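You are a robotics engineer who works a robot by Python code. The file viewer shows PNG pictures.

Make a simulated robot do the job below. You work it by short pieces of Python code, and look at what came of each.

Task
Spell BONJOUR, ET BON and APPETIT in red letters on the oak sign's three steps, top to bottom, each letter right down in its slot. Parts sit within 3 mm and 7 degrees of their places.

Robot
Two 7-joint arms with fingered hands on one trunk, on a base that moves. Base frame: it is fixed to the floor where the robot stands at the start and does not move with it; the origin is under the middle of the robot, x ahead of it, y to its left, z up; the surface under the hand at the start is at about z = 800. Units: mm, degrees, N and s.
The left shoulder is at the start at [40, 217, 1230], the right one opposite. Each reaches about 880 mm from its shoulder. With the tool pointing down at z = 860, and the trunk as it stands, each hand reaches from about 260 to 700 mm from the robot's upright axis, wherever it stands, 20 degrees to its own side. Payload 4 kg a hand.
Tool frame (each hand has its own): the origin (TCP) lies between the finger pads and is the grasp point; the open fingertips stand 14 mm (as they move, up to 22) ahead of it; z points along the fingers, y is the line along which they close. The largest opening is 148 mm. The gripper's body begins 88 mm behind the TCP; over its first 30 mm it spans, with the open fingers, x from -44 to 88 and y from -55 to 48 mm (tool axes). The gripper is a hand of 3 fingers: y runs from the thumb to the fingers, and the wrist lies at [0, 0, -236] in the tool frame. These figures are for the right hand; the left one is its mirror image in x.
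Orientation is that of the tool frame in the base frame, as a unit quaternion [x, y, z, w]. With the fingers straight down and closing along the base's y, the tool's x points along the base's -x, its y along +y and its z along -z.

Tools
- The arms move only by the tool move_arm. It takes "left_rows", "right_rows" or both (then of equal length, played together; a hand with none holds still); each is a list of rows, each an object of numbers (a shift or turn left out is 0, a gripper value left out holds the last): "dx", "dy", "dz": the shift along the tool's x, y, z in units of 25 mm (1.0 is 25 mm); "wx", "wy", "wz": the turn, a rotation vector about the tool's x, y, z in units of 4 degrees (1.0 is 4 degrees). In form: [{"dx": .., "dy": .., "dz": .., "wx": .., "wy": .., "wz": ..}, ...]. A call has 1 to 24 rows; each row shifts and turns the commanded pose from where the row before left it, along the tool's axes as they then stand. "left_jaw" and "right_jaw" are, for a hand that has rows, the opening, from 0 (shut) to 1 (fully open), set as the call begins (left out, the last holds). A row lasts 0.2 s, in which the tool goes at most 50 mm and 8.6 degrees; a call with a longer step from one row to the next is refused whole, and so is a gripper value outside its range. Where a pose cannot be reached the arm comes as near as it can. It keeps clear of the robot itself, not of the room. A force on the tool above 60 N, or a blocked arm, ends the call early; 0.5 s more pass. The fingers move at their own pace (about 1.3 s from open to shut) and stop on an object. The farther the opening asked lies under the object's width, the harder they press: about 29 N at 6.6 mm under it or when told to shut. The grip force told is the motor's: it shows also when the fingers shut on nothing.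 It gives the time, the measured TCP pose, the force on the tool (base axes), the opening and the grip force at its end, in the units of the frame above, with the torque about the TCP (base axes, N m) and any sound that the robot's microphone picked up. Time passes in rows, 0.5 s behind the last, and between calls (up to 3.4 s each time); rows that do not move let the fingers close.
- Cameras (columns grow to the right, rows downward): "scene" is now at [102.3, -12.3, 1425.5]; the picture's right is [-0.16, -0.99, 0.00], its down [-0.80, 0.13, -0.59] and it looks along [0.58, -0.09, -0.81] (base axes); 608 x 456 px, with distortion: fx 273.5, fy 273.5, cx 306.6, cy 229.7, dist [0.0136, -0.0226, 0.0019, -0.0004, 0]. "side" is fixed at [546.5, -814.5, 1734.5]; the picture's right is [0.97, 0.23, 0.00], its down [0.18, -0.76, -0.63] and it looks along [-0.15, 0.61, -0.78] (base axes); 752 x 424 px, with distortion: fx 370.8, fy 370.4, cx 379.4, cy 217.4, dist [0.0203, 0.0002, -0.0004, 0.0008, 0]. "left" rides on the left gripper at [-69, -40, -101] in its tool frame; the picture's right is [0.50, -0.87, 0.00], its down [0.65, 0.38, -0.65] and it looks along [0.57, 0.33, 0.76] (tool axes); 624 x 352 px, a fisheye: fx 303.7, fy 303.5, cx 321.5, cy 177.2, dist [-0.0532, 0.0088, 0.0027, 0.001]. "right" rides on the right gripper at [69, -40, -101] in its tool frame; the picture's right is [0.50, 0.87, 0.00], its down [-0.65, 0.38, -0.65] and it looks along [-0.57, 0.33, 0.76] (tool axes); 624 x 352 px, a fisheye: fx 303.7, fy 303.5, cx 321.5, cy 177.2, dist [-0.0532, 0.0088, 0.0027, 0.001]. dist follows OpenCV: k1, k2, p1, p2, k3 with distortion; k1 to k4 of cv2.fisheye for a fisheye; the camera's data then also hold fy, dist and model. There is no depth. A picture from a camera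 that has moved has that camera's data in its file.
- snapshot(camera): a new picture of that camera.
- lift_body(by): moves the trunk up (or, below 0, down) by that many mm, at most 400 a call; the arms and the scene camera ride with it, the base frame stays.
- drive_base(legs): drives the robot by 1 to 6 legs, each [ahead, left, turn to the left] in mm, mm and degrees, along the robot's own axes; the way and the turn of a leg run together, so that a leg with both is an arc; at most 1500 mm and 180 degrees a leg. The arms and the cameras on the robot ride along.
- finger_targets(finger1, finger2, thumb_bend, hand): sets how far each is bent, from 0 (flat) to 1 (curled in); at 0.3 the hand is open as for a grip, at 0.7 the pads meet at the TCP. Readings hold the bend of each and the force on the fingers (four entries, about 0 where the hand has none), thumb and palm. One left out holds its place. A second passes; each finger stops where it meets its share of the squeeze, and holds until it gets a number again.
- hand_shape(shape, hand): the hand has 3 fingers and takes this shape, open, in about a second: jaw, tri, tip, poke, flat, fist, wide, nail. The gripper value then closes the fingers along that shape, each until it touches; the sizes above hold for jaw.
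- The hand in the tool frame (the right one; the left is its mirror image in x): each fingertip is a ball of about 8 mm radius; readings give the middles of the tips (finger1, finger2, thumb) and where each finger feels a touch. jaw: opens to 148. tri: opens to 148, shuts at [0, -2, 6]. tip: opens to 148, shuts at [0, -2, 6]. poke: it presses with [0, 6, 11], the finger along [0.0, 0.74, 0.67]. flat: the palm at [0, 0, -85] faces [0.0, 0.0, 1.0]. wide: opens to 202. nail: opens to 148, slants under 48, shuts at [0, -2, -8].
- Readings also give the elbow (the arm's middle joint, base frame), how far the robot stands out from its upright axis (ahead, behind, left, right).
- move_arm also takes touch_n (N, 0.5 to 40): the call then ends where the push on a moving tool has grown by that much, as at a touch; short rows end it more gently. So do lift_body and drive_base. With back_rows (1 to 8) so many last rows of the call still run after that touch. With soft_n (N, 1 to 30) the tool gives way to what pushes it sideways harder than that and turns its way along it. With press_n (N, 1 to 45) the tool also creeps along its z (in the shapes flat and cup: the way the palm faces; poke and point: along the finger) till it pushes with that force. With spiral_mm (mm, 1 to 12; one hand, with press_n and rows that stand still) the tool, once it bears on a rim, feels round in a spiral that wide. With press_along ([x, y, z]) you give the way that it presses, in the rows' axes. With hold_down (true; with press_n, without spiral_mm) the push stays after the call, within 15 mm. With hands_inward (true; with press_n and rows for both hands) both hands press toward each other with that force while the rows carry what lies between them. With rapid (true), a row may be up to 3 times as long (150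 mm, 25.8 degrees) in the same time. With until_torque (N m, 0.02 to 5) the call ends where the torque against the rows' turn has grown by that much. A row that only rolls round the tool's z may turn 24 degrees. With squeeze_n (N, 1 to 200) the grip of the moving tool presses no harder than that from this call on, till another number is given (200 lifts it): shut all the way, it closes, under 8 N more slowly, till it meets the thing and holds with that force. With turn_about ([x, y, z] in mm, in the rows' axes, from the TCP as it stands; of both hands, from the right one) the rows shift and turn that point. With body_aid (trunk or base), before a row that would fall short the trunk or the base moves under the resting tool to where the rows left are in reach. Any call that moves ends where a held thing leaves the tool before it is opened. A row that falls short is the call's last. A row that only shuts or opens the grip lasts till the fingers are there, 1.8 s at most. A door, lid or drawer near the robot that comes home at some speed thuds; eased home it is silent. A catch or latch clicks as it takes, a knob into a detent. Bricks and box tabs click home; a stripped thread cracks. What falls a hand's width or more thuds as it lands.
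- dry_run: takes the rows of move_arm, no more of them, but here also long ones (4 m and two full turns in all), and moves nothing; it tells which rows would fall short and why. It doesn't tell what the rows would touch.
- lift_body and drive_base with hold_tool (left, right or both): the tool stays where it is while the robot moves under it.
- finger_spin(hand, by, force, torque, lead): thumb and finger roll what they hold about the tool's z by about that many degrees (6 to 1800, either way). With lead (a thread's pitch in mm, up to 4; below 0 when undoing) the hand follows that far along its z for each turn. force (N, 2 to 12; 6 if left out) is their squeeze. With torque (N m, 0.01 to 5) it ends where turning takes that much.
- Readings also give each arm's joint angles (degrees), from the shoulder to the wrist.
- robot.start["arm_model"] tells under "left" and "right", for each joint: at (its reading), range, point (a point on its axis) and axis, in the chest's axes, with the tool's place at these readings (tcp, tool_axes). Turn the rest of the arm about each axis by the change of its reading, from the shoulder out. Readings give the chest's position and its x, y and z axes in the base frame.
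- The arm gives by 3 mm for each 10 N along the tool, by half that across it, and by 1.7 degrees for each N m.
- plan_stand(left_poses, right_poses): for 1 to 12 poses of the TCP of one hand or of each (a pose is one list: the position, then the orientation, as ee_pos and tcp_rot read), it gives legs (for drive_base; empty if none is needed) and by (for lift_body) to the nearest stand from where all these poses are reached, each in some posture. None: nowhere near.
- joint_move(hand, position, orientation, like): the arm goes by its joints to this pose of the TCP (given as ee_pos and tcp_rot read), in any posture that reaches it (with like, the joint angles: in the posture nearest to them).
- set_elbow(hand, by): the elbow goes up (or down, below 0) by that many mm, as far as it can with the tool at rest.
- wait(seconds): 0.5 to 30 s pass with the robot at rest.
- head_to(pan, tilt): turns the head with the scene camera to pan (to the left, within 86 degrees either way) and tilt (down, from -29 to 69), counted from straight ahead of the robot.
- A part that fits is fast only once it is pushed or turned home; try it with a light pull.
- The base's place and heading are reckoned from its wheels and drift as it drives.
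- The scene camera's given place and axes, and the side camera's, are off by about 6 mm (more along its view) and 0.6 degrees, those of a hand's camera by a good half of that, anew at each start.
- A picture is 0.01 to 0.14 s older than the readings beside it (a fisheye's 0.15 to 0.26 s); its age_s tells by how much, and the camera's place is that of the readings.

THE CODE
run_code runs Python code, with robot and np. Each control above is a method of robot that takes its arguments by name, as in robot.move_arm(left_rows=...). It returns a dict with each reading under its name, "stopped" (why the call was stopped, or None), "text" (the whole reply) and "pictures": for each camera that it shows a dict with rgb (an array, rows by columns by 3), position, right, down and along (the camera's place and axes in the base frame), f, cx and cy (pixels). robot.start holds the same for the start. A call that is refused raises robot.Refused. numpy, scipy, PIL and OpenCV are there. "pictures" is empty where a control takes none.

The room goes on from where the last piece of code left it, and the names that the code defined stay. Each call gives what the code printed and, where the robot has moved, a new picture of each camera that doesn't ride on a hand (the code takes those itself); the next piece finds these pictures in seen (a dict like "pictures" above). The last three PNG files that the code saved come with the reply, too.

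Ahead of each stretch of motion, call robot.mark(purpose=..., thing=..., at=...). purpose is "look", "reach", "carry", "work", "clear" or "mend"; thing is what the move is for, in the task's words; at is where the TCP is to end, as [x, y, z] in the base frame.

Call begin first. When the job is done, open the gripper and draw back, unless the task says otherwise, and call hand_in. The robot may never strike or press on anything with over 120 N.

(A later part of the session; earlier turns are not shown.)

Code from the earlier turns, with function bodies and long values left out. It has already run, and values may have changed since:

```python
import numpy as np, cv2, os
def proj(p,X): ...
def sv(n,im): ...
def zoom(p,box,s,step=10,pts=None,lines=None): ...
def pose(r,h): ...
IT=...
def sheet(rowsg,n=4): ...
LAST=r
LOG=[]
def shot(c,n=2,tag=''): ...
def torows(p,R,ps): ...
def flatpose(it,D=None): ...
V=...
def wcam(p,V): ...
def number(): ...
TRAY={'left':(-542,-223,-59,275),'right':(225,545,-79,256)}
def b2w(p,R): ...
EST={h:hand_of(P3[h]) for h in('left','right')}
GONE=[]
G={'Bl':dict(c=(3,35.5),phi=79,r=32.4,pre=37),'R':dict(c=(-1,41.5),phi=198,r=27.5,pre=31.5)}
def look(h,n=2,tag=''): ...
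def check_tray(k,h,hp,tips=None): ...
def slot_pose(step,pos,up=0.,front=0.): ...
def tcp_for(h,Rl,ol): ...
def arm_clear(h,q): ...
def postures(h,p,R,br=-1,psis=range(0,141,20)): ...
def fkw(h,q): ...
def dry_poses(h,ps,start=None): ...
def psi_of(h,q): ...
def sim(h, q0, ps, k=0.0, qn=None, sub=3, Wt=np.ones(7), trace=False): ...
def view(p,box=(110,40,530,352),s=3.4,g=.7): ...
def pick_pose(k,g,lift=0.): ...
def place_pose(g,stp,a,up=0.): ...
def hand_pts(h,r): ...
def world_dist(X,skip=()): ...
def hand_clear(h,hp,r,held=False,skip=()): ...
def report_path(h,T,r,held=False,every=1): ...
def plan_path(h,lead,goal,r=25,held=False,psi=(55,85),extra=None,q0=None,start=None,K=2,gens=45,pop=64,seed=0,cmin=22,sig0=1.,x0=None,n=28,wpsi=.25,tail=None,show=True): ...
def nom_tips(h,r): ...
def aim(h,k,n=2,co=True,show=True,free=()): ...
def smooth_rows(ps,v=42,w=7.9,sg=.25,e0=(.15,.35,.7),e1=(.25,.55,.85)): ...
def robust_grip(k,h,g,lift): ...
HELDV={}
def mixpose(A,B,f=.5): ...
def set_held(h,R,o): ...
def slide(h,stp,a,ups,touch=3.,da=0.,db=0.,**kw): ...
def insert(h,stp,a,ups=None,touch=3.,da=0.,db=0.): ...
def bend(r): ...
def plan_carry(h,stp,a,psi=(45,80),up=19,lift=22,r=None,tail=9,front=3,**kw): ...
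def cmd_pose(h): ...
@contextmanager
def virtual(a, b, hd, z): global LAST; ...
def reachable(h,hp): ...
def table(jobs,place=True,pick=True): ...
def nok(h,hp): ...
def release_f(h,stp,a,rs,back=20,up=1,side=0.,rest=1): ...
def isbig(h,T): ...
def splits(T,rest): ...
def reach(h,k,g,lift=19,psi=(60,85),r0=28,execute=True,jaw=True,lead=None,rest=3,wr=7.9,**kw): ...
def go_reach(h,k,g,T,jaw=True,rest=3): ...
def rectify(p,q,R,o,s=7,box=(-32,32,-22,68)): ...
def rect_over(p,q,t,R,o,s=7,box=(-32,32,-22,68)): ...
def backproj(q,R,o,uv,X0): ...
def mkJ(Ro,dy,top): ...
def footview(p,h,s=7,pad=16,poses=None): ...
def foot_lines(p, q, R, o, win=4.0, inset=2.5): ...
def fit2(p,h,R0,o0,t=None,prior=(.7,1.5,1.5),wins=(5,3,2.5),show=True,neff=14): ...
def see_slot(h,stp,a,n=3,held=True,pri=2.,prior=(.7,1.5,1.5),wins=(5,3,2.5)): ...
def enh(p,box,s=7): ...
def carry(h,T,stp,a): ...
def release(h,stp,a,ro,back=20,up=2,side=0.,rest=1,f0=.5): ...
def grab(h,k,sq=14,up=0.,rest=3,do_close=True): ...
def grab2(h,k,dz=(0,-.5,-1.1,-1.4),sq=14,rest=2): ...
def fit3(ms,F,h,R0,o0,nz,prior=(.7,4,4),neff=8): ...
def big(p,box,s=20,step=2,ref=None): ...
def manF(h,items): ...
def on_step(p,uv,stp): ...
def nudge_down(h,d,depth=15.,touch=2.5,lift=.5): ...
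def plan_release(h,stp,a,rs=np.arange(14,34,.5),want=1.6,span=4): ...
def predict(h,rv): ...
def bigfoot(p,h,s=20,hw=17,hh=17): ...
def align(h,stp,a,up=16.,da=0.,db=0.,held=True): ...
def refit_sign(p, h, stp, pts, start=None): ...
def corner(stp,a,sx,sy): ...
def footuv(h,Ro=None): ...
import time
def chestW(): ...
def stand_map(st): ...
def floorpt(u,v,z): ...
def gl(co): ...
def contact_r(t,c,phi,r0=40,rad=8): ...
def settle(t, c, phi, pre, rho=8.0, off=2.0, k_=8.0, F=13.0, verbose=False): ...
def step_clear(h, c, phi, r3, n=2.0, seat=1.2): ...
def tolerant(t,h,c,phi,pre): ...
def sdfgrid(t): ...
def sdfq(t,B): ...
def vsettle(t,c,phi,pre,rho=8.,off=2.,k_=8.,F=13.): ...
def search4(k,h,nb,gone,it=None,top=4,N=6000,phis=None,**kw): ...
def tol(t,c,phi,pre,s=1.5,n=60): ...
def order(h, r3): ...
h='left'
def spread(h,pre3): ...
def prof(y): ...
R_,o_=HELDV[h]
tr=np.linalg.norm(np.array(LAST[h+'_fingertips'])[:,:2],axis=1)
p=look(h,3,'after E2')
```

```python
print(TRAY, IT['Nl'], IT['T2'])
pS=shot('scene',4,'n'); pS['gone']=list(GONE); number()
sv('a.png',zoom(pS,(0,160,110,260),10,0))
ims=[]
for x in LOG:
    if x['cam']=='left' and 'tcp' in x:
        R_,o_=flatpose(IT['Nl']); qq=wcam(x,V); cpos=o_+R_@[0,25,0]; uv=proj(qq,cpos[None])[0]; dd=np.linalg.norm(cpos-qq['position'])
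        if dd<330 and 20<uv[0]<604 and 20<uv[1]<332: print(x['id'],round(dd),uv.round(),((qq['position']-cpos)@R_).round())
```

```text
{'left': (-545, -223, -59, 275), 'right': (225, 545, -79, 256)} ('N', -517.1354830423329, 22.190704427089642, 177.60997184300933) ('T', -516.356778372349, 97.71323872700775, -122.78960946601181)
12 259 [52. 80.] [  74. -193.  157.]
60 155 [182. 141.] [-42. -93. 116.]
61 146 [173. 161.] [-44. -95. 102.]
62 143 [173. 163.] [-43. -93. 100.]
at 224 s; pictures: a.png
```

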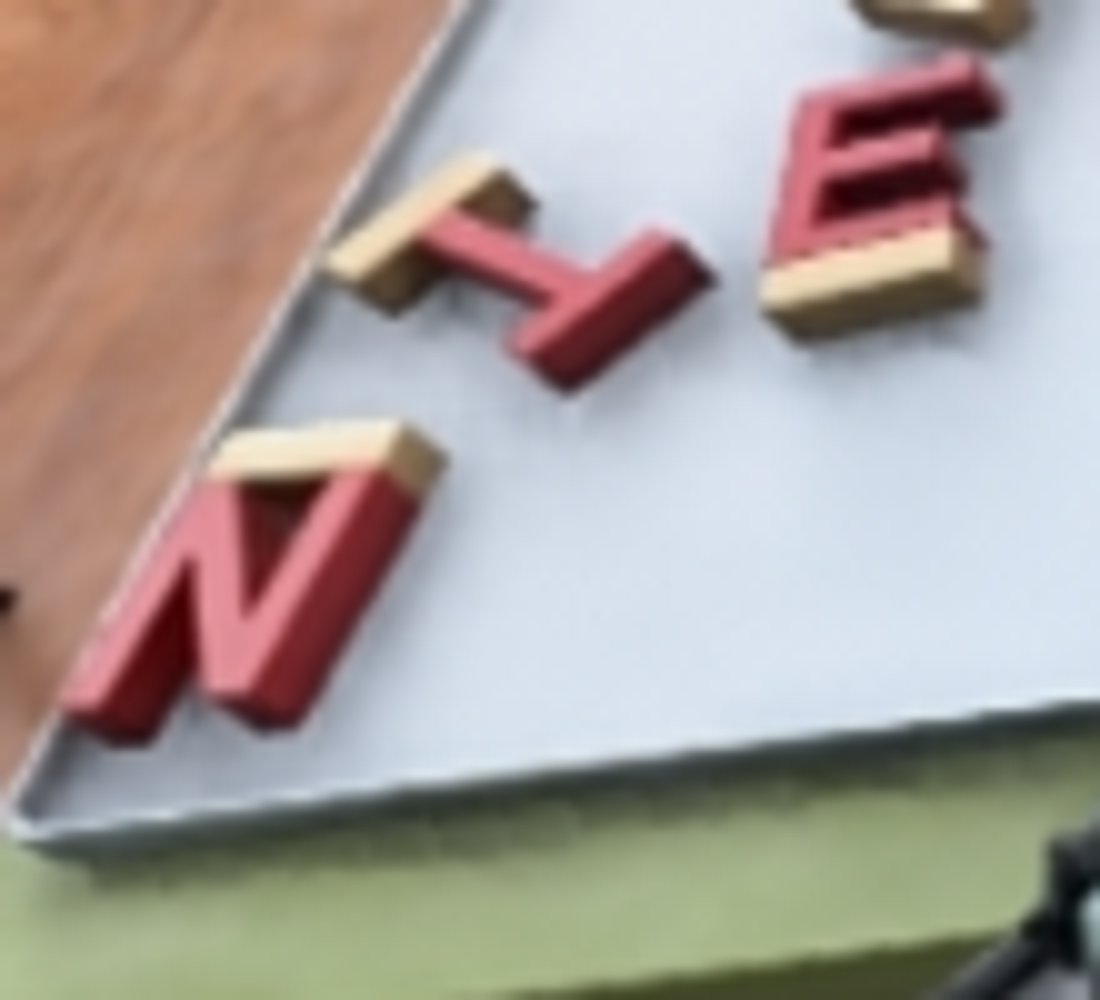

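```python
h='left'; k='Nl'; g=G[k]=dict(c=(19.3,38),phi=60,r=13,pre=22)
TL=reach(h,k,g,lift=20,psi=(60,85),r0=np.array([8,50,11]),execute=False) if False else None
EST[h]=cmd_pose(h); goalL=pick_pose(k,g,20); s0=EST[h]
plL=plan_path(h,[(s0[0]+[-4,-14,3],s0[1])],pick_pose(k,g,34),r=30,psi=(60,85),K=3,tail=[goalL],gens=70,wr=8)
TL=smooth_rows(plL['ps'],w=7.9,e0=(.4,.8),e1=(.2,.45,.8)); QL=report_path(h,TL,30,every=3); print(len(TL))
h='right'; EST[h]=s0=cmd_pose(h); rr_=np.linalg.norm(np.array(LAST[h+'_fingertips'])[:,:2],axis=1)
goal=tcp_for(h,*slot_pose(1,-1.5,19)); pre=tcp_for(h,*slot_pose(1,-1.5,28,3))
keepL=LAST; LAST=dict(LAST); LAST['left_joint angles']=list(QL[-1])
try:
    plR=plan_path(h,[],pre,r=rr_,held=True,psi=(58,66),K=3,tail=[goal],gens=80,extra=0,wr=8)
    TR=smooth_rows(plR['ps'],sg=.15,e1=(.12,.3,.6,.9),w=7.9); QR=report_path(h,TR,rr_,held=True,every=2)
finally: LAST=keepL
print(len(TR))
```

```text
cost 26.0 {'rows': 17.7, 'len': 5.7, 'joints': 2.6} psi 60 extra 0 q [  70   57  -44   67  124 -144   26] x [ -9 -67  30   5  18   2 -12 -11 -12   3  -2   2   2   0   6  -1  -1   0]
0 [-163   39  936] z [0.03 1.   0.02] [ 38  35 -52 133   2 -90 -58] psi 56 arm (75, 70) hand (11.3, 'sign') err 0
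3 [-274   19  926] z [-0.05  0.98 -0.21] [ 32  48 -34 139  28 -96 -46] psi 58 arm (118, 81) hand (53.4, 'T1') err 0
6 [-375   13  903] z [-0.17  0.87 -0.46] [  31   58  -23  133   53 -101  -33] psi 61 arm (156, 84) hand (55.6, 'table') err 0
9 [-440    9  887] z [-0.24  0.68 -0.69] [  38   61  -21  122   76 -112  -19] psi 60 arm (165, 90) hand (50.1, 'table') err 0
12 [-479    1  877] z [-0.22  0.46 -0.86] [  49   61  -27  108   96 -125   -3] psi 59 arm (170, 97) hand (45.1, 'Nl') err 0
15 [-509   -8  865] z [-0.14  0.23 -0.96] [  59   61  -35   91  111 -135   12] psi 60 arm (173, 95) hand (32.0, 'Nl') err 1
18 [-534  -14  853] z [-0.03  0.03 -1.  ] [  68   58  -43   72  123 -142   24] psi 60 arm (172, 87) hand (21.3, 'Nl') err 1
20 [-538  -15  837] z [ 0. -0. -1.] [  67   57  -43   68  122 -141   24] psi 60 arm (169, 71) hand (6.4, 'Nl') err 1
21
cost 21.8 {'rows': 13.8, 'len': 5.3, 'joints': 2.4, 'psi': 0.2, 'bend': 0.1} psi 57 extra 0 q [  60    0  -72  106   10 -115  164] x [ 61 -33  98  -9   3  16  10   8   0  -2   1  -1   4  -8   3   0   1   0]
0 [261  87 894] z [-0.1   0.11 -0.99] [  81   33  -56   71  123 -134   57] psi 61 arm (133, 35) hand (31.0, 'sign') err 0
2 [234  67 920] z [-0.16  0.2  -0.97] [  81   37  -55   84  124 -129   68] psi 62 arm (140, 39) hand (25.3, 'sign') err 0
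4 [167  56 950] z [-0.24  0.38 -0.89] [  80   36  -53   99  114 -119   85] psi 61 arm (138, 51) hand (30.6, 'sign') err 0
6 [ 98  60 964] z [-0.28  0.57 -0.77] [  77   31  -53  109   98 -113  102] psi 60 arm (123, 66) hand (24.7, 'sign') err 0
8 [ 42  60 976] z [-0.29  0.73 -0.62] [  75   25  -55  116   80 -112  120] psi 60 arm (103, 81) hand (26.7, 'sign') err 0
10 [ -2  60 984] z [-0.26  0.86 -0.45] [  70   18  -58  120   62 -116  136] psi 59 arm (78, 81) hand (25.2, 'sign') err 1
12 [-36  62 985] z [-0.18  0.95 -0.26] [  65   10  -63  118   40 -117  147] psi 57 arm (49, 53) hand (20.7, 'sign') err 1
14 [-64  67 979] z [-0.07  0.99 -0.09] [  62    4  -69  111   19 -116  158] psi 57 arm (25, 34) hand (16.6, 'sign') err 1
16 [-77  70 971] z [-0.02  1.   -0.  ] [  60    1  -73  106   10 -115  164] psi 57 arm (14, 29) hand (10.1, 'sign') err 1
17 [-78  72 966] z [-0.01  1.   -0.  ] [  60    1  -73  105    9 -114  165] psi 58 arm (14, 29) hand (5.4, 'sign') err 1
18
at 224 s; pictures: scene, side
```

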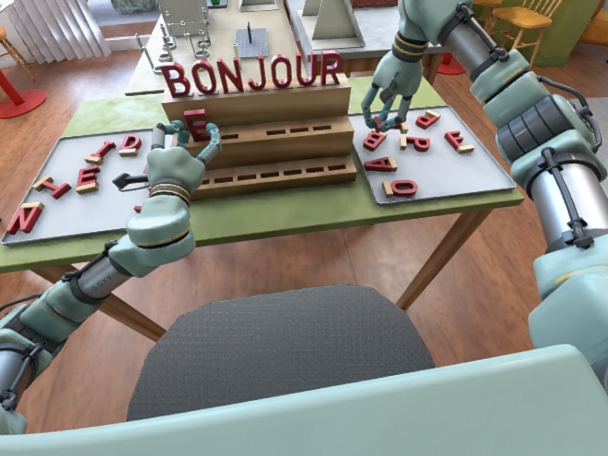

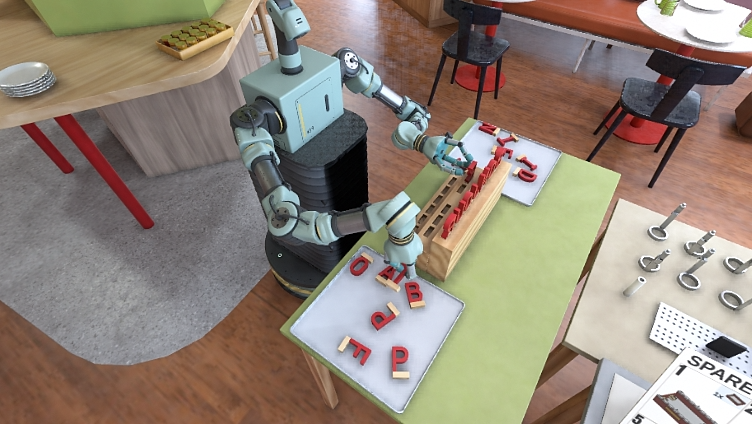

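```python
ext=[tcp_for('right',*slot_pose(1,-1.5,u)) for u in(12,5,0)]; ext.append((ext[-1][0]+[0,-22,2],ext[-1][1]))
TR2=[EST['right']]*2+TR+ext; n_=len(TR2); TL2=TL+[TL[-1]]*(n_-len(TL))
d=robot.dry_run(left_rows=torows(*EST['left'],TL2),right_rows=torows(*EST['right'],TR2)); print(n_,'\n'.join(l for l in d['text'].split('\n') if 'fingertips' not in l))
Qx=sim('right',np.array(LAST['right_joint angles']),[(p_+fkw('right',np.array(LAST['right_joint angles']))[0]-EST['right'][0],R_) for p_,R_ in TR+ext],trace=True)
for q_ in Qx[-5:]: print(q_.round(),round(psi_of('right',q_)),arm_clear('right',q_))
```

```text
24 every row is in reach
[  60.    1.  -73.  105.    9. -114.  165.] 58 (14, 29)
[  59.    1.  -74.  105.    8. -113.  165.] 58 (13, 28)
[  59.    1.  -75.  104.    8. -113.  166.] 58 (12, 26)
[  59.    1.  -75.  104.    7. -113.  166.] 58 (12, 26)
[  56.    1.  -74.  108.    7. -117.  166.] 56 (6, 23)
at 224 s; pictures: scene, side
```

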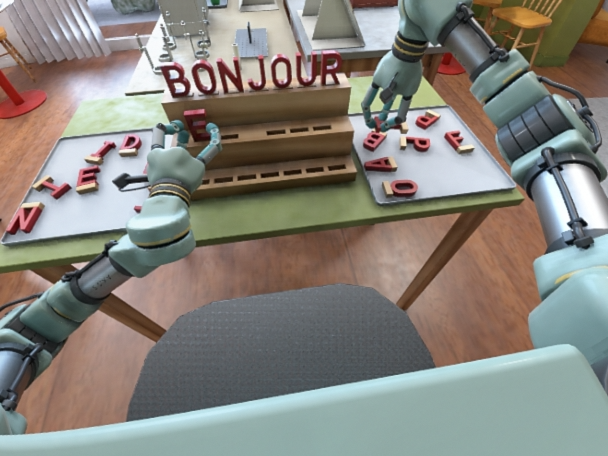

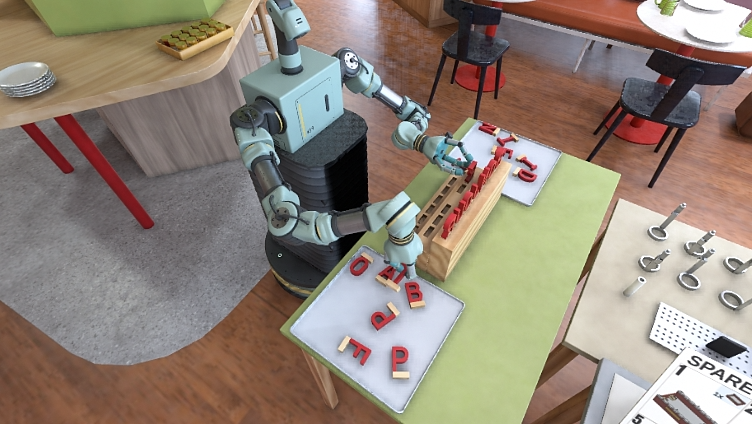

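```python
h='left'; k='Nl'; g=G[k]
go_reach(h,k,g,TL,jaw=True,rest=0)
h='right'; EST[h]=cmd_pose(h); p=carry(h,TR,1,-1.5)
```

```text
t 230.2 stopped: None | chest z 1055.3
  left abz [-538.1  -14.7  838.2] F [0.4, 0.5, 1.3] gap 27.4 grip 0.1 q [  68   58  -45   68  122 -140   23] elbow [-520. -287.  997.]
     ff [0. 0. 0.] tips [[-19.1, 11.5, 6.3], [18.8, 10.7, 5.9], [-0.2, -21.8, 5.6]] touch None
t 236.0 stopped: None | chest z 1055.5
  right abz [-78.5  71.2 966.3] F [-0.16, -0.1, -0.07] gap 12.8 grip 13.7 q [  52   -2  -64  106    0 -106  152] elbow [ 175. -199.  842.]
     ff [13.6 12.4 14.6] tips [[12.0, 6.4, 5.5], [-10.6, 5.7, 4.4], [0.0, -11.4, 4.4]] touch [[8.7, 4.4, 4.5], [-7.0, 4.1, 4.7], [0.2, -7.9, 5.3]]
 fit2 red 25 pts 0.17 px bias -0.0/0.2 foot [('bot', -0.0), ('bot', -1.2), ('top', -0.3), ('top', -0.3), ('L', 0.8), ('R', 0.8)] moved [-0.4  0.2 -0.1] [ 0.5 -0.4 -0.2]
 sign 97 pts 0.1 px pic [-0.5  0.6 -0.4  0.1  0.  -0. ] sd [0.2 0.4 0.2] off plan [-1.  -0.7 -0.5]
    foot bottom vs slot mouth (a,b,z) [-0.6 -0.5  4.9] tilt about a,b,z [-0.3  0.1  0.1]
at 236 s; pictures: scene, side, b.png, a.png
```

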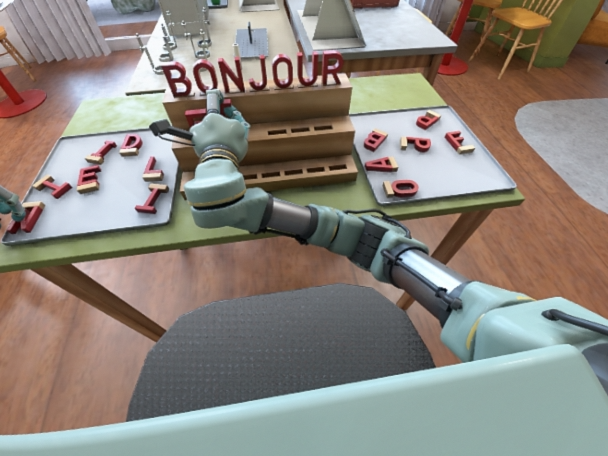

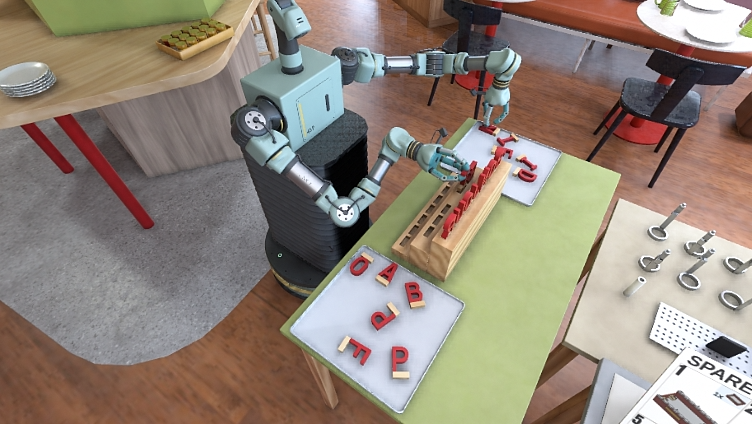

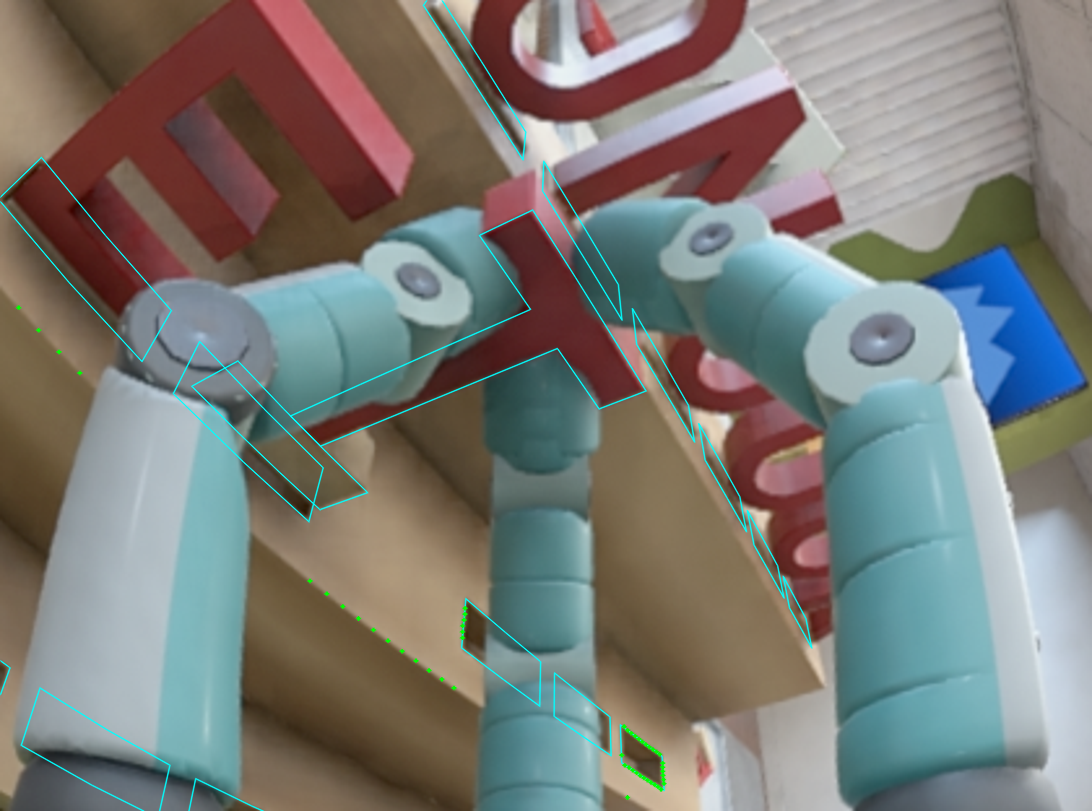

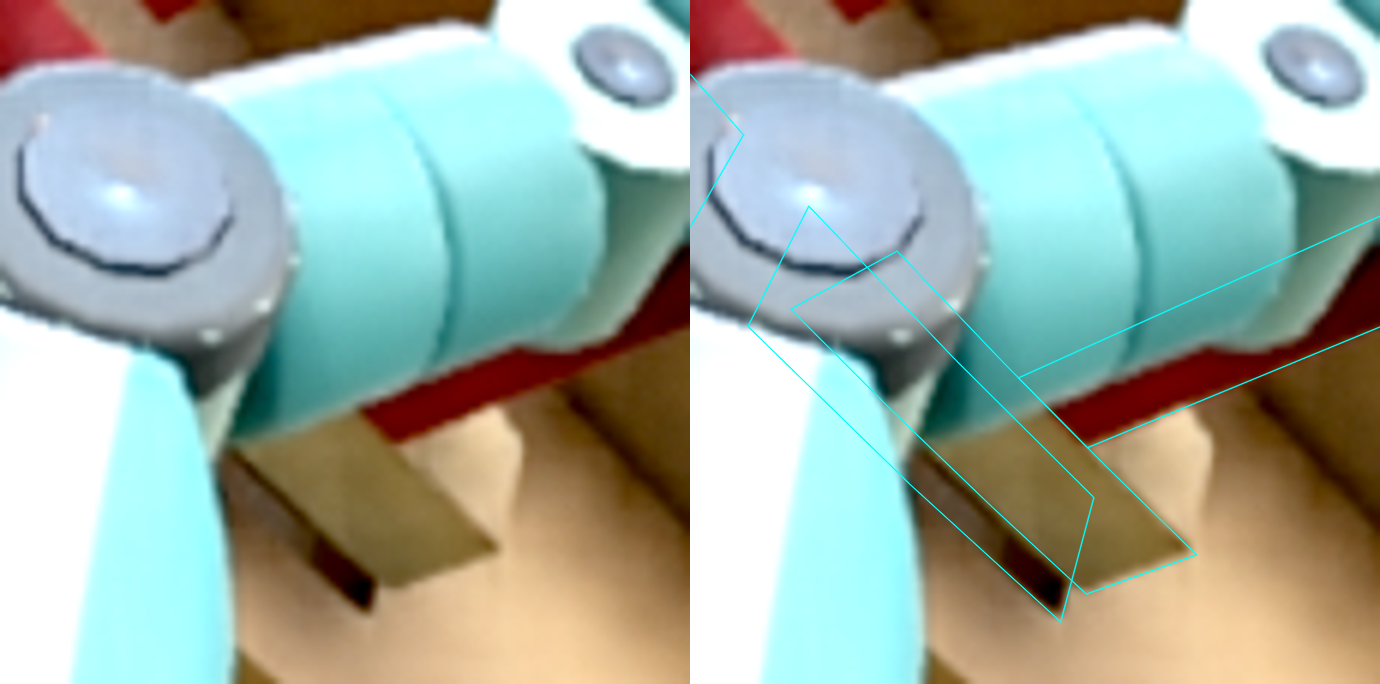

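```python
r=insert(h,1,-1.5,touch=2.5,da=.2)
p=look(h,3,'ins'); sv('a.png',big(p,(170,170,290,270),9,4,(200,200,280,260)))
```

```text
t 239.0 stopped: stopped in row 12 (right hand): the force on the tool changed by as much as was asked; the commanded pose now lies on the row's line, as far along as the tool got | chest z 1055.1
  right abz [-77.1  73.  950.6] F [-0.2, 1.3, 0.4] gap 12.8 grip 14.5 q [  49   -2  -63  105   -5 -102  150] elbow [ 176. -214.  826.]
     ff [13.5 12.5 14.4] tips [[12.0, 6.4, 5.5], [-10.6, 5.7, 4.4], [0.0, -11.4, 4.4]] touch [[8.6, 3.9, 5.1], [-6.6, 5.2, 5.7], [0.0, -7.1, 5.6]]
!! right stopped in row 12 (right hand): the force on the tool changed by as much as was asked; the commanded pose now lies on the row's line, as far along as the tool got off by [0.99 1.81 6.29]
   went down 15.7 -> foot bottom at -10.8
at 239 s; pictures: scene, side, a.png
```

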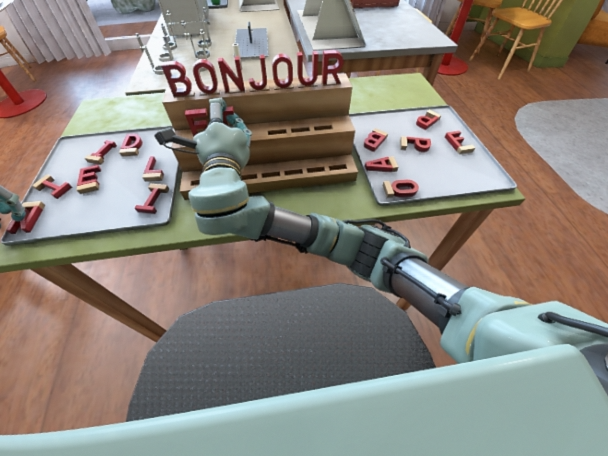

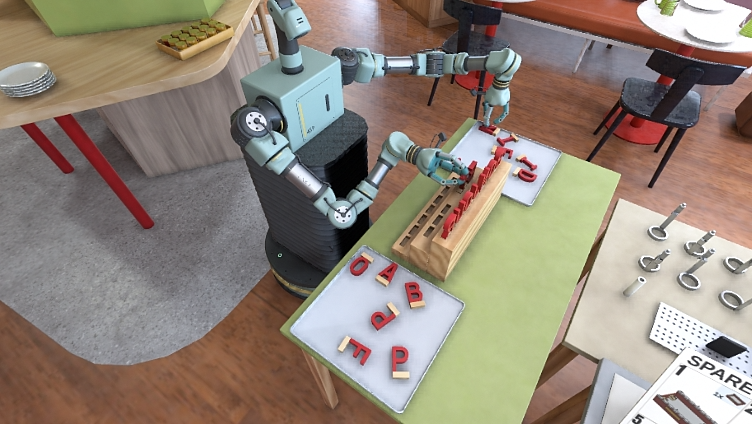

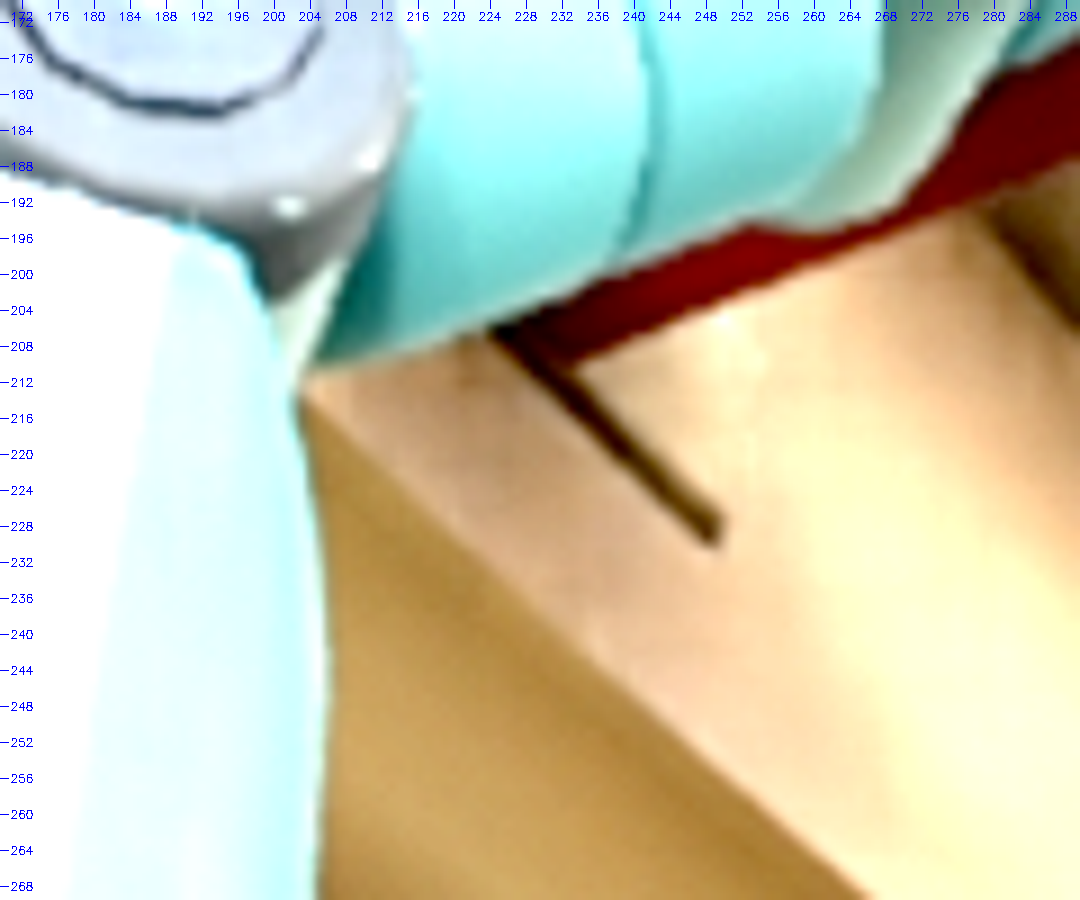

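```python
EST[h]=cmd_pose(h); print(EST[h][0].round(1),tcp_for(h,*slot_pose(1,-1.5,1.2))[0].round(1))
rel=plan_release(h,1,-1.5)
s0=EST[h]; print(dry_poses(h,[(s0[0]+[rel[1],-b_,rel[2]],s0[1]) for b_ in(0,7,16,21)],s0))
r=release(h,1,-1.5,rel[0],back=21,up=rel[2],side=rel[1],rest=3)
p=look(h,3,'after Tr'); sv('a.png',view(p,s=2.4))
```

```text
[-76.4  72.  949.5] [-78.2  71.2 948.5]
 release r 26.0 shift 0.0 0.0 own 3.3 step 21.4 nb 3.6
every row is in reach
t 241.3 stopped: None | chest z 1055.1
  right abz [-76.5  50.8 949.2] F [-0.27, -0.12, -0.08] gap 37.5 grip 0.1 q [  46   -3  -63  109   -6 -105  148] elbow [ 168. -223.  811.]
     ff [0. 0. 0.] tips [[21.7, 12.9, 5.2], [-22.2, 12.8, 6.1], [0.5, -26.0, 4.3]] touch None
at 241 s; pictures: scene, side, a.png
```

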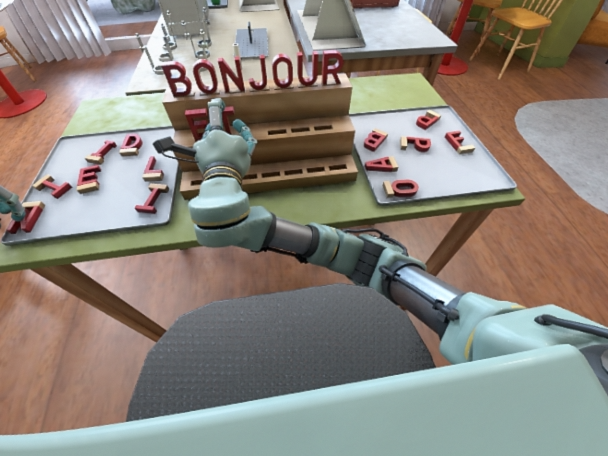

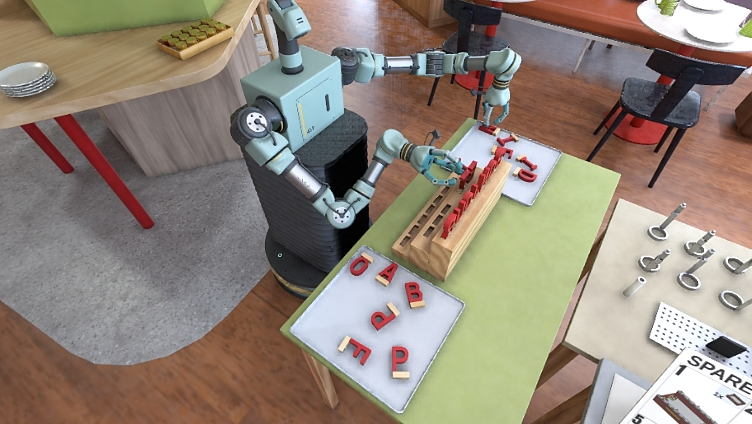

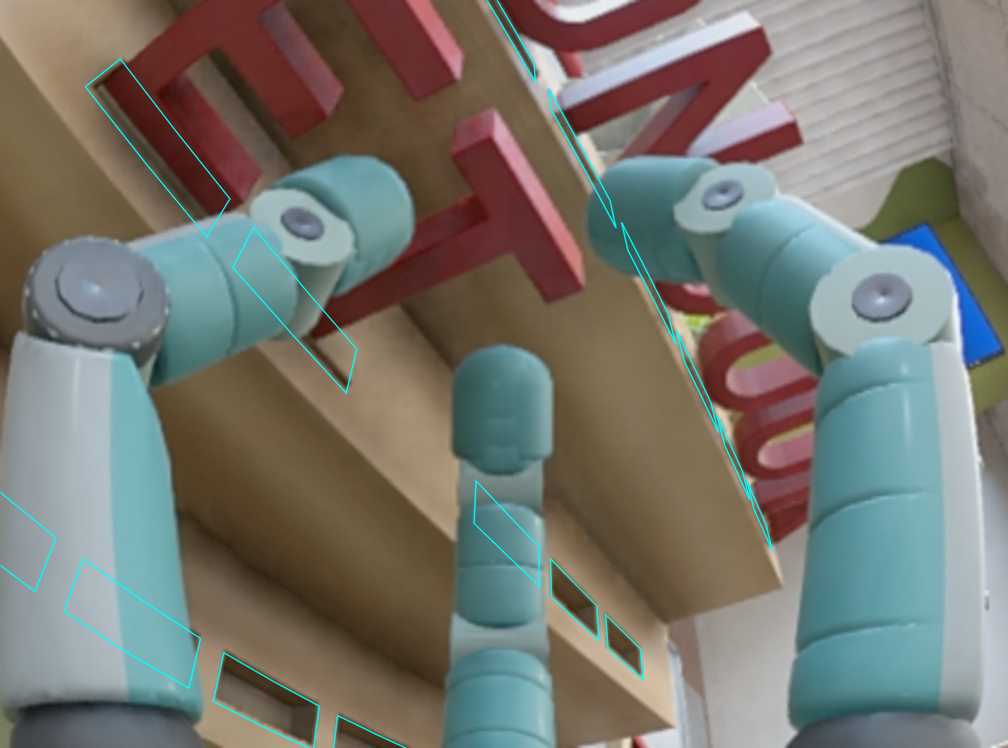

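```python
t0=time.time()
gs=search4('Br','right',(None,None),GONE,top=8,maxas=36,sym=2.5,nd=.3,ths=4); print(time.time()-t0); sv('a.png',sheet([gs[:4],gs[4:]]))
```

```text
Br [-6. 54.] 84.0 [14.2 24.  36.9] dl [5. 5. 7.] clr 3.2 stp 11.6 nb 30.0 s0 1.7 sw 2.5 hgt 17 cost 5.5 end [-5.6 55.3] 82.3 [11.7 21.5 34.5] [ 6.1 12.1 13.6] step 15.3
Br [-6. 54.] 204.0 [24.  36.9 14.2] dl [5. 7. 5.] clr 3.2 stp 11.6 nb 30.0 s0 1.7 sw 2.5 hgt 17 cost 5.5 end [-5.6 55.3] 202.3 [21.5 34.5 11.7] [12.1 13.6  6.1] step 15.3
Br [ 0. 51.] 80.0 [17.4 29.7 32.6] dl [5. 5. 7.] clr 3.0 stp 8.4 nb 30.0 s0 1.9 sw 4.0 hgt 20 cost 5.9 end [-0.7 53.1] 79.8 [14.  26.3 29.4] [ 6.  11.9 13.4] step 14.7
Br [ 0. 51.] 200.0 [29.7 32.6 17.4] dl [5. 7. 5.] clr 3.0 stp 8.4 nb 30.0 s0 1.9 sw 4.0 hgt 20 cost 5.9 end [-0.7 53.1] 199.8 [26.3 29.4 14. ] [11.9 13.4  6. ] step 14.7
Br [ 6. 51.] 76.0 [16.3 35.3 25.5] dl [4. 5. 7.] clr 3.1 stp 10.6 nb 30.0 s0 2.2 sw 4.3 hgt 19 cost 7.0 end [ 6.4 52.1] 74.0 [14.  32.8 23.2] [ 5.1 12.5 12. ] step 14.6
Br [-10.5  54. ] 208.0 [19.7 40.6 14.1] dl [5. 7. 5.] clr 3.7 stp 12.9 nb 30.0 s0 2.4 sw 3.0 hgt 15 cost 7.5 end [-9.8 55.3] 204.6 [17.3 38.2 11.7] [12.  13.4  6. ] step 14.9
Br [-10.5  54. ] 88.0 [14.1 19.7 40.6] dl [5. 5. 7.] clr 3.7 stp 12.9 nb 30.0 s0 2.4 sw 3.0 hgt 15 cost 7.5 end [-9.8 55.3] 84.6 [11.7 17.3 38.2] [ 6.  12.  13.4] step 14.9
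Br [-21.  33.] 240.0 [13.8 45.2 13.8] dl [7. 5. 7.] clr 3.3 stp 1.1 nb 30.0 s0 1.8 sw 2.8 hgt 13 cost 8.3 end [-22.   32.3] 237.7 [ 7.6 42.4  7.6] [ 9.1 19.1 11.7] step 8.6
10.356963634490967
at 241 s; pictures: a.png
```

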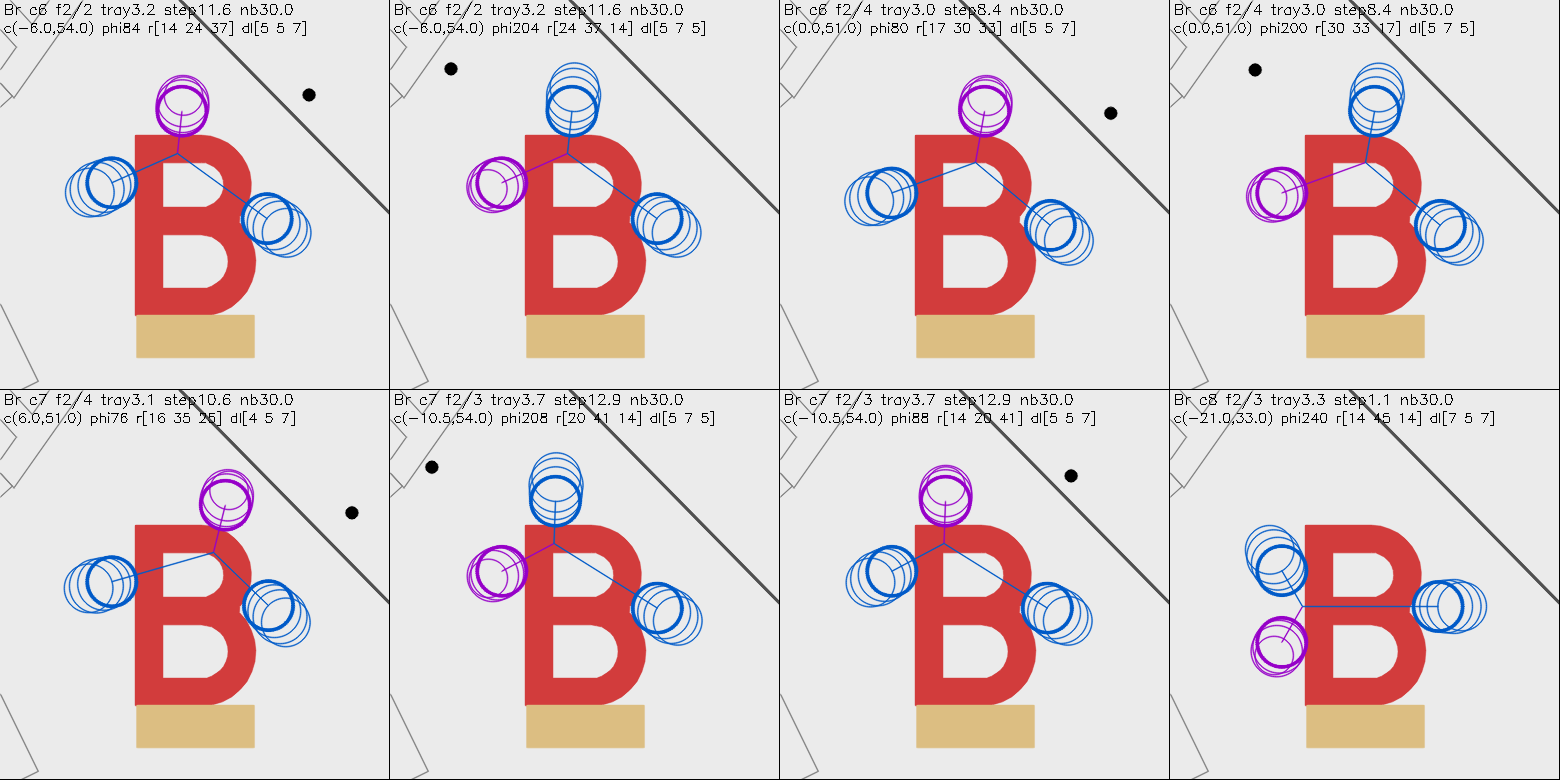

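```python
h='right'; k='Br'
for c_,ph in[((0,51),80),((-3,52.5),82),((-3,54),82),((0,52.5),80),((-6,54),84)]:
    cr=np.array([x[0] for x in contact_r('B',c_,ph,45)]); pr=cr+[5,5,7]; tol('B',c_,ph,pr,s=1.5); print('    ',cr,check_tray(k,h,pick_pose(k,dict(c=c_,phi=ph,r=24)),nom_tips(h,order(h,pr)))[0])
g=G[k]=dict(c=(-3,53),phi=82,r=24,pre=29)
T=reach(h,k,g,lift=20,psi=(50,80),r0=26,execute=False,gens=80,lead=[(EST[h][0]+[10,-12,4],EST[h][1])])
```

```text
B (0, 51) 80 bad 0 slide 4.4 rot 4.4 fmin 4.4 end [-0.3 53.2] +- [1.6 0.8] 79.6 +- 1.5 r [14.  26.7 29.1]
     [17.3 29.6 32.5] [3.  4.4 4.7]
B (-3, 52.5) 82 bad 0 slide 3.9 rot 3.7 fmin 4.9 end [-3.  54.4] +- [1.4 0.8] 81.5 +- 1.0 r [12.7 24.2 31.9]
     [15.7 26.8 34.8] [3.1 4.4 4.7]
B (-3, 54) 82 bad 0 slide 2.8 rot 7.2 fmin 1.2 end [-3.  55.7] +- [1.1 0.9] 83.1 +- 2.7 r [11.5 24.5 32.1]
     [14.2 26.8 34.3] [3.3 4.4 4.7]
B (0, 52.5) 80 bad 0 slide 3.5 rot 6.3 fmin 2.3 end [ 0.1 54.2] +- [1.3 0.8] 80.3 +- 2.2 r [13.  27.3 29.1]
     [15.8 29.6 31.2] [2.8 4.4 4.7]
B (-6, 54) 84 bad 0 slide 3.1 rot 3.6 fmin 5.0 end [-5.7 55.7] +- [1.2 0.8] 83.0 +- 0.9 r [11.3 21.5 34.7]
     [14.1 23.9 36.8] [3.1 4.3 4.7]
cost 20.6 {'rows': 12.1, 'len': 5.8, 'joints': 2.6, 'bend': 0.1} psi 50 extra 0 q [  78   22  -46   53  113 -146  130] x [ 121 -112   21    4    6   11  -10    8   -6    0   -1    3    5   -3   -1    2    0    1]
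0 [-64  41 951] z [-0.02  1.   -0.01] [  45   -1  -62  113   -4 -107  147] psi 40 arm (-13, 45) hand (19.3, '@Tr') err 0
3 [ 46  25 921] z [-0.21  0.93 -0.31] [  41   16  -43  133   35 -112  136] psi 37 arm (40, 62) hand (22.1, 'sign') err 0
6 [164  17 887] z [-0.21  0.72 -0.66] [  45   31  -28  130   80 -124  141] psi 41 arm (91, 77) hand (14.4, 'sign') err 0
9 [254  55 863] z [-0.11  0.42 -0.9 ] [  58   37  -33  103  104 -132  136] psi 47 arm (116, 52) hand (26.4, 'A') err 1
12 [262 102 850] z [-0.01  0.07 -1.  ] [  74   26  -45   63  114 -144  133] psi 50 arm (107, 21) hand (-26.0, 'sign') err 1
14 [260 110 837] z [ 0. -0. -1.] [  76   21  -45   53  111 -145  129] psi 48 arm (101, 14) hand (-26.0, 'sign') err 1
min hand clearance -26.0 rows 15 min margin [94. 22. 85. 10. 50. 19. 25.]
at 241 s; pictures: scene, side
```

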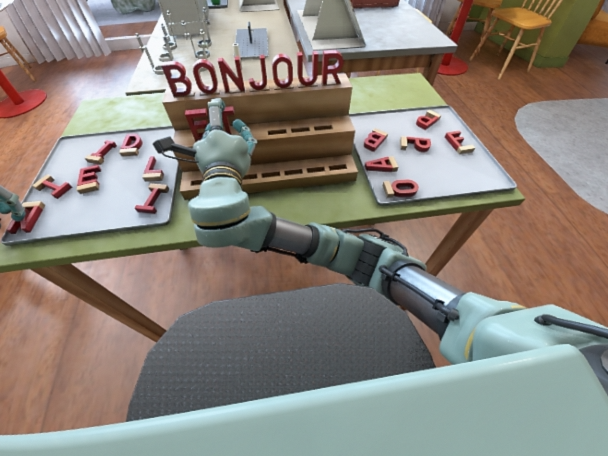

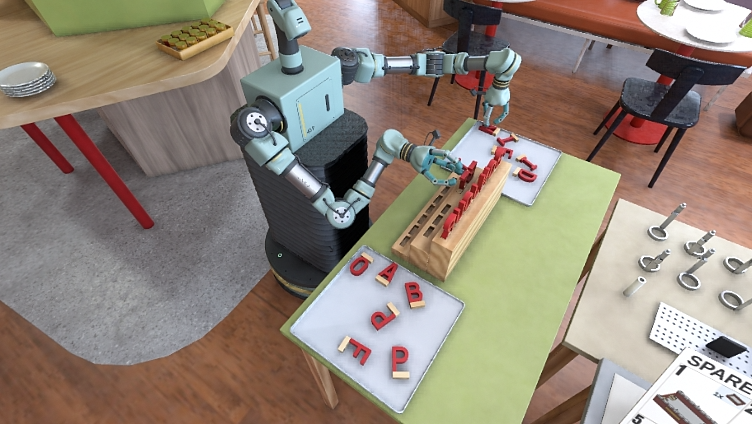

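```python
for g_ in(dict(c=(-3,53),phi=202,r=24),dict(c=(-19.3,35),phi=238,r=13)):
    print(g_,hand_clear(h,pick_pose(k,g_,2),30,skip=('Br',)),hand_clear(h,pick_pose(k,g_,20),30)); postures(h,*pick_pose(k,g_),psis=(45,60,75,90)); postures(h,*place_pose(g_,1,.5),psis=range(25,110,10))
g=G[k]=dict(c=(-3,53),phi=202,r=24,pre=29)
T=reach(h,k,g,lift=20,psi=(45,80),r0=26,execute=False,gens=80,lead=[(EST[h][0]+[10,-12,4],EST[h][1])],cmin=26)
```

```text
{'c': (-3, 53), 'phi': 202, 'r': 24} (2.5, 'table') (7.0, 'Br')
  psi 45 [  73.   20.  -41.   53.  105. -143.    6.] margin 21.0 clear (94, 13)
  psi 60 [  78.   24.  -57.   53.  111. -131.    2.] margin 33.0 clear (107, 13)
  psi 75 [  83.   26.  -73.   53.  118. -120.   -2.] margin 44.0 clear (120, 13)
  psi 90 [  90.   27.  -90.   53.  125. -109.   -7.] margin 39.0 clear (131, 13)
  psi 25 [ 34.   2. -43. 117. -10. -86. 134.] margin 25.0 clear (-3, 50)
  psi 35 [ 40.   7. -50. 117.  -6. -93. 145.] margin 27.0 clear (13, 50)
  psi 45 [  46.   12.  -58.  117.   -1. -100.  156.] margin 16.0 clear (28, 43)
  psi 55 [  52.   15.  -66.  117.    5. -106.  167.] margin 5.0 clear (42, 31)
  psi 65 [  60.   18.  -75.  117.   11. -112.  178.] margin -6.0 clear (57, 37)
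  psi 75 [  67.   19.  -84.  117.   18. -117. -170.] margin 2.0 clear (70, 50)
  psi 85 [  75.   19.  -94.  117.   26. -122. -159.] margin 13.0 clear (84, 50)
  psi 95 [  83.   18. -103.  117.   33. -126. -148.] margin 24.0 clear (96, 50)
  psi 105 [  90.   16. -112.  117.   40. -128. -137.] margin 27.0 clear (97, 50)
{'c': (-19.3, 35), 'phi': 238, 'r': 13} (2.5, 'table') (6.4, 'Br')
  psi 45 [  73.   22.  -41.   51.  104. -141.  -34.] margin 23.0 clear (98, 35)
  psi 60 [  78.   26.  -57.   51.  110. -130.  -38.] margin 34.0 clear (111, 35)
  psi 75 [  84.   28.  -73.   51.  117. -119.  -42.] margin 45.0 clear (123, 35)
  psi 90 [  90.   29.  -90.   51.  125. -109.  -47.] margin 39.0 clear (133, 35)
  psi 25 [ 33.   1. -45. 114. -14. -84. 101.] margin 24.0 clear (-7, 42)
  psi 35 [ 39.   6. -53. 114. -10. -91. 111.] margin 29.0 clear (8, 42)
  psi 45 [ 45.  10. -60. 114.  -4. -98. 122.] margin 30.0 clear (22, 42)
  psi 55 [  51.   13.  -69.  114.    2. -105.  133.] margin 30.0 clear (35, 30)
  psi 65 [  59.   15.  -77.  114.    9. -112.  144.] margin 28.0 clear (49, 32)
  psi 75 [  66.   16.  -86.  114.   16. -117.  155.] margin 17.0 clear (62, 42)
  psi 85 [  74.   16.  -95.  114.   24. -122.  167.] margin 5.0 clear (75, 42)
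  psi 95 [  81.   15. -104.  114.   32. -126.  178.] margin -6.0 clear (87, 42)
  psi 105 [  88.   13. -113.  114.   39. -129. -171.] margin 1.0 clear (96, 42)
cost 27.3 {'rows': 18.1, 'len': 5.9, 'joints': 3.2, 'bend': 0.2} psi 60 extra 0 q [  81   24  -57   53  116 -137    6] x [121 -62  95  -6  11  24 -26   7  -8   1  -5   5  12 -13   1   1   0   0]
0 [-66  41 953] z [-0.03  1.   -0.01] [  46   -1  -62  113   -3 -107  146] psi 40 arm (-13, 43) hand (20.5, '@Tr') err 0
3 [-38  35 953] z [-0.22  0.95 -0.2 ] [  50    8  -56  124   24 -110  128] psi 43 arm (20, 28) hand (28.4, '@Tr') err 0
6 [ -1  31 950] z [-0.37  0.83 -0.41] [  58   19  -51  127   55 -109  113] psi 50 arm (64, 41) hand (38.3, '@Tr') err 0
9 [ 60  34 944] z [-0.42  0.65 -0.63] [  66   32  -49  121   82 -102   88] psi 56 arm (108, 93) hand (39.4, 'sign') err 0
12 [162  32 934] z [-0.38  0.43 -0.82] [  72   43  -48  108  109 -107   58] psi 59 arm (140, 80) hand (31.0, 'sign') err 0
15 [246  46 900] z [-0.24  0.22 -0.95] [  76   43  -52   90  123 -122   33] psi 61 arm (146, 70) hand (26.0, 'sign') err 1
18 [261  99 857] z [-0.04  0.03 -1.  ] [  80   28  -57   61  120 -136   12] psi 61 arm (120, 22) hand (13.7, 'sign') err 1
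20 [260 110 837] z [ 0. -0. -1.] [  80   24  -57   53  115 -135    5] psi 60 arm (111, 14) hand (6.4, 'Br') err 1
min hand clearance 6.7 rows 21 min margin [90. 22. 85. 17. 41. 28. 26.]
at 241 s; pictures: scene, side
```

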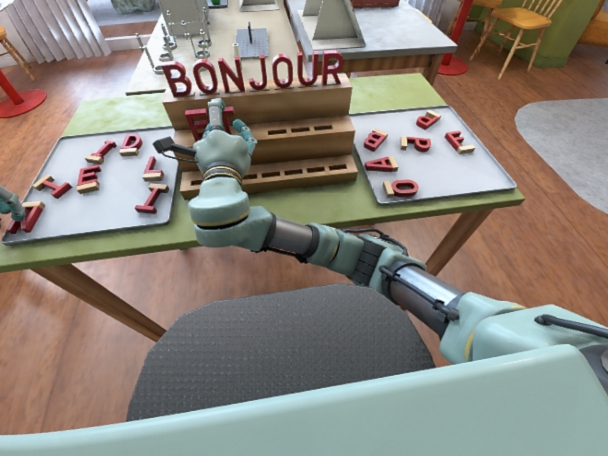

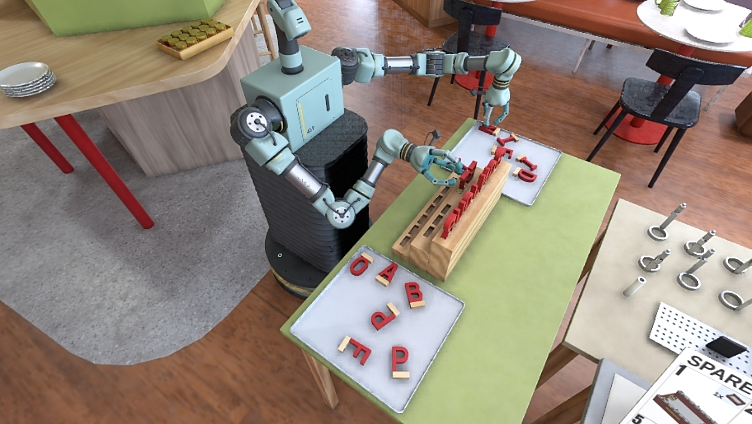

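```python
g['pre']=30
go_reach(h,k,g,T,jaw=True,rest=0)
pre3=order(h,(32,42,20.5)); r=spread(h,pre3)
p=aim(h,k,n=2); sv('a.png',view(p,s=2.2)); sv('b.png',rect_over(p,wcam(p,V),'B',*flatpose(IT[k]),7))
tp=np.array(LAST[h+'_fingertips'])
print('hand vs pick pose',(EST[h][0]-pick_pose(k,g)[0]).round(1)); print(check_tray(k,h,pick_pose(k,g),tp)); tr=np.linalg.norm(tp[:,:2],axis=1)
P,rr=hand_pts(h,tr); X=pick_pose(k,g,1)[0]+P@pick_pose(k,g,1)[1].T; print({k_:round(float((v-rr).min()),1) for k_,v in world_dist(X,()).items() if (v-rr).min()<25})
```

```text
t 246.2 stopped: None | chest z 1053.2
  right abz [259.6 109.2 836.4] F [0.3, -0.2, 0.5] gap 42.8 grip 0.1 q [  81   25  -60   53  116 -132    4] elbow [ 343. -156. 1015.]
     ff [0.  0.  0.1] tips [[26.8, 15.8, 6.4], [-26.7, 15.6, 6.1], [-0.2, -30.2, 5.7]] touch None
t 247.1 stopped: None | chest z 1053.2
  right abz [259.6 109.4 836.7] F [0.05, -0.25, -0.29] gap 30.4 grip 0.0 q [  81   25  -60   53  116 -132    4] elbow [ 343. -156. 1015.]
     ff [0.1 0.1 0. ] tips [[17.6, 10.0, 6.2], [-36.8, 21.5, 6.1], [-0.1, -32.0, 5.7]] touch None
 aim [(None, 24, 0.15), ('Pf', 91, 0.29), ('Br', 160, 0.18), ('P2', 216, 0.26), ('A', 50, 0.12)] 
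   pic [-0.8 -0.8 -0.7  0.  -0.1  0.1] sd [0.1 0.1 0.1] off plan [ 0.2 -0.3 -0.3] [-0.1  0.  -0.1] letter moved {'Br': array([ 0.2, -0.2, -0.9])}
hand vs pick pose [ 0.7 -0.7 19.7]
(array([4.8, 3.8, 4.5]), [[-0.3, 73.1, -5.6], [30.7, 26.9, -5.5], [-32.6, 40.9, -5.1]])
{'table': 1.5, 'sign': 15.7, '@R': 19.1, 'Br': 3.7}
at 247 s; pictures: scene, side, a.png, b.png
```

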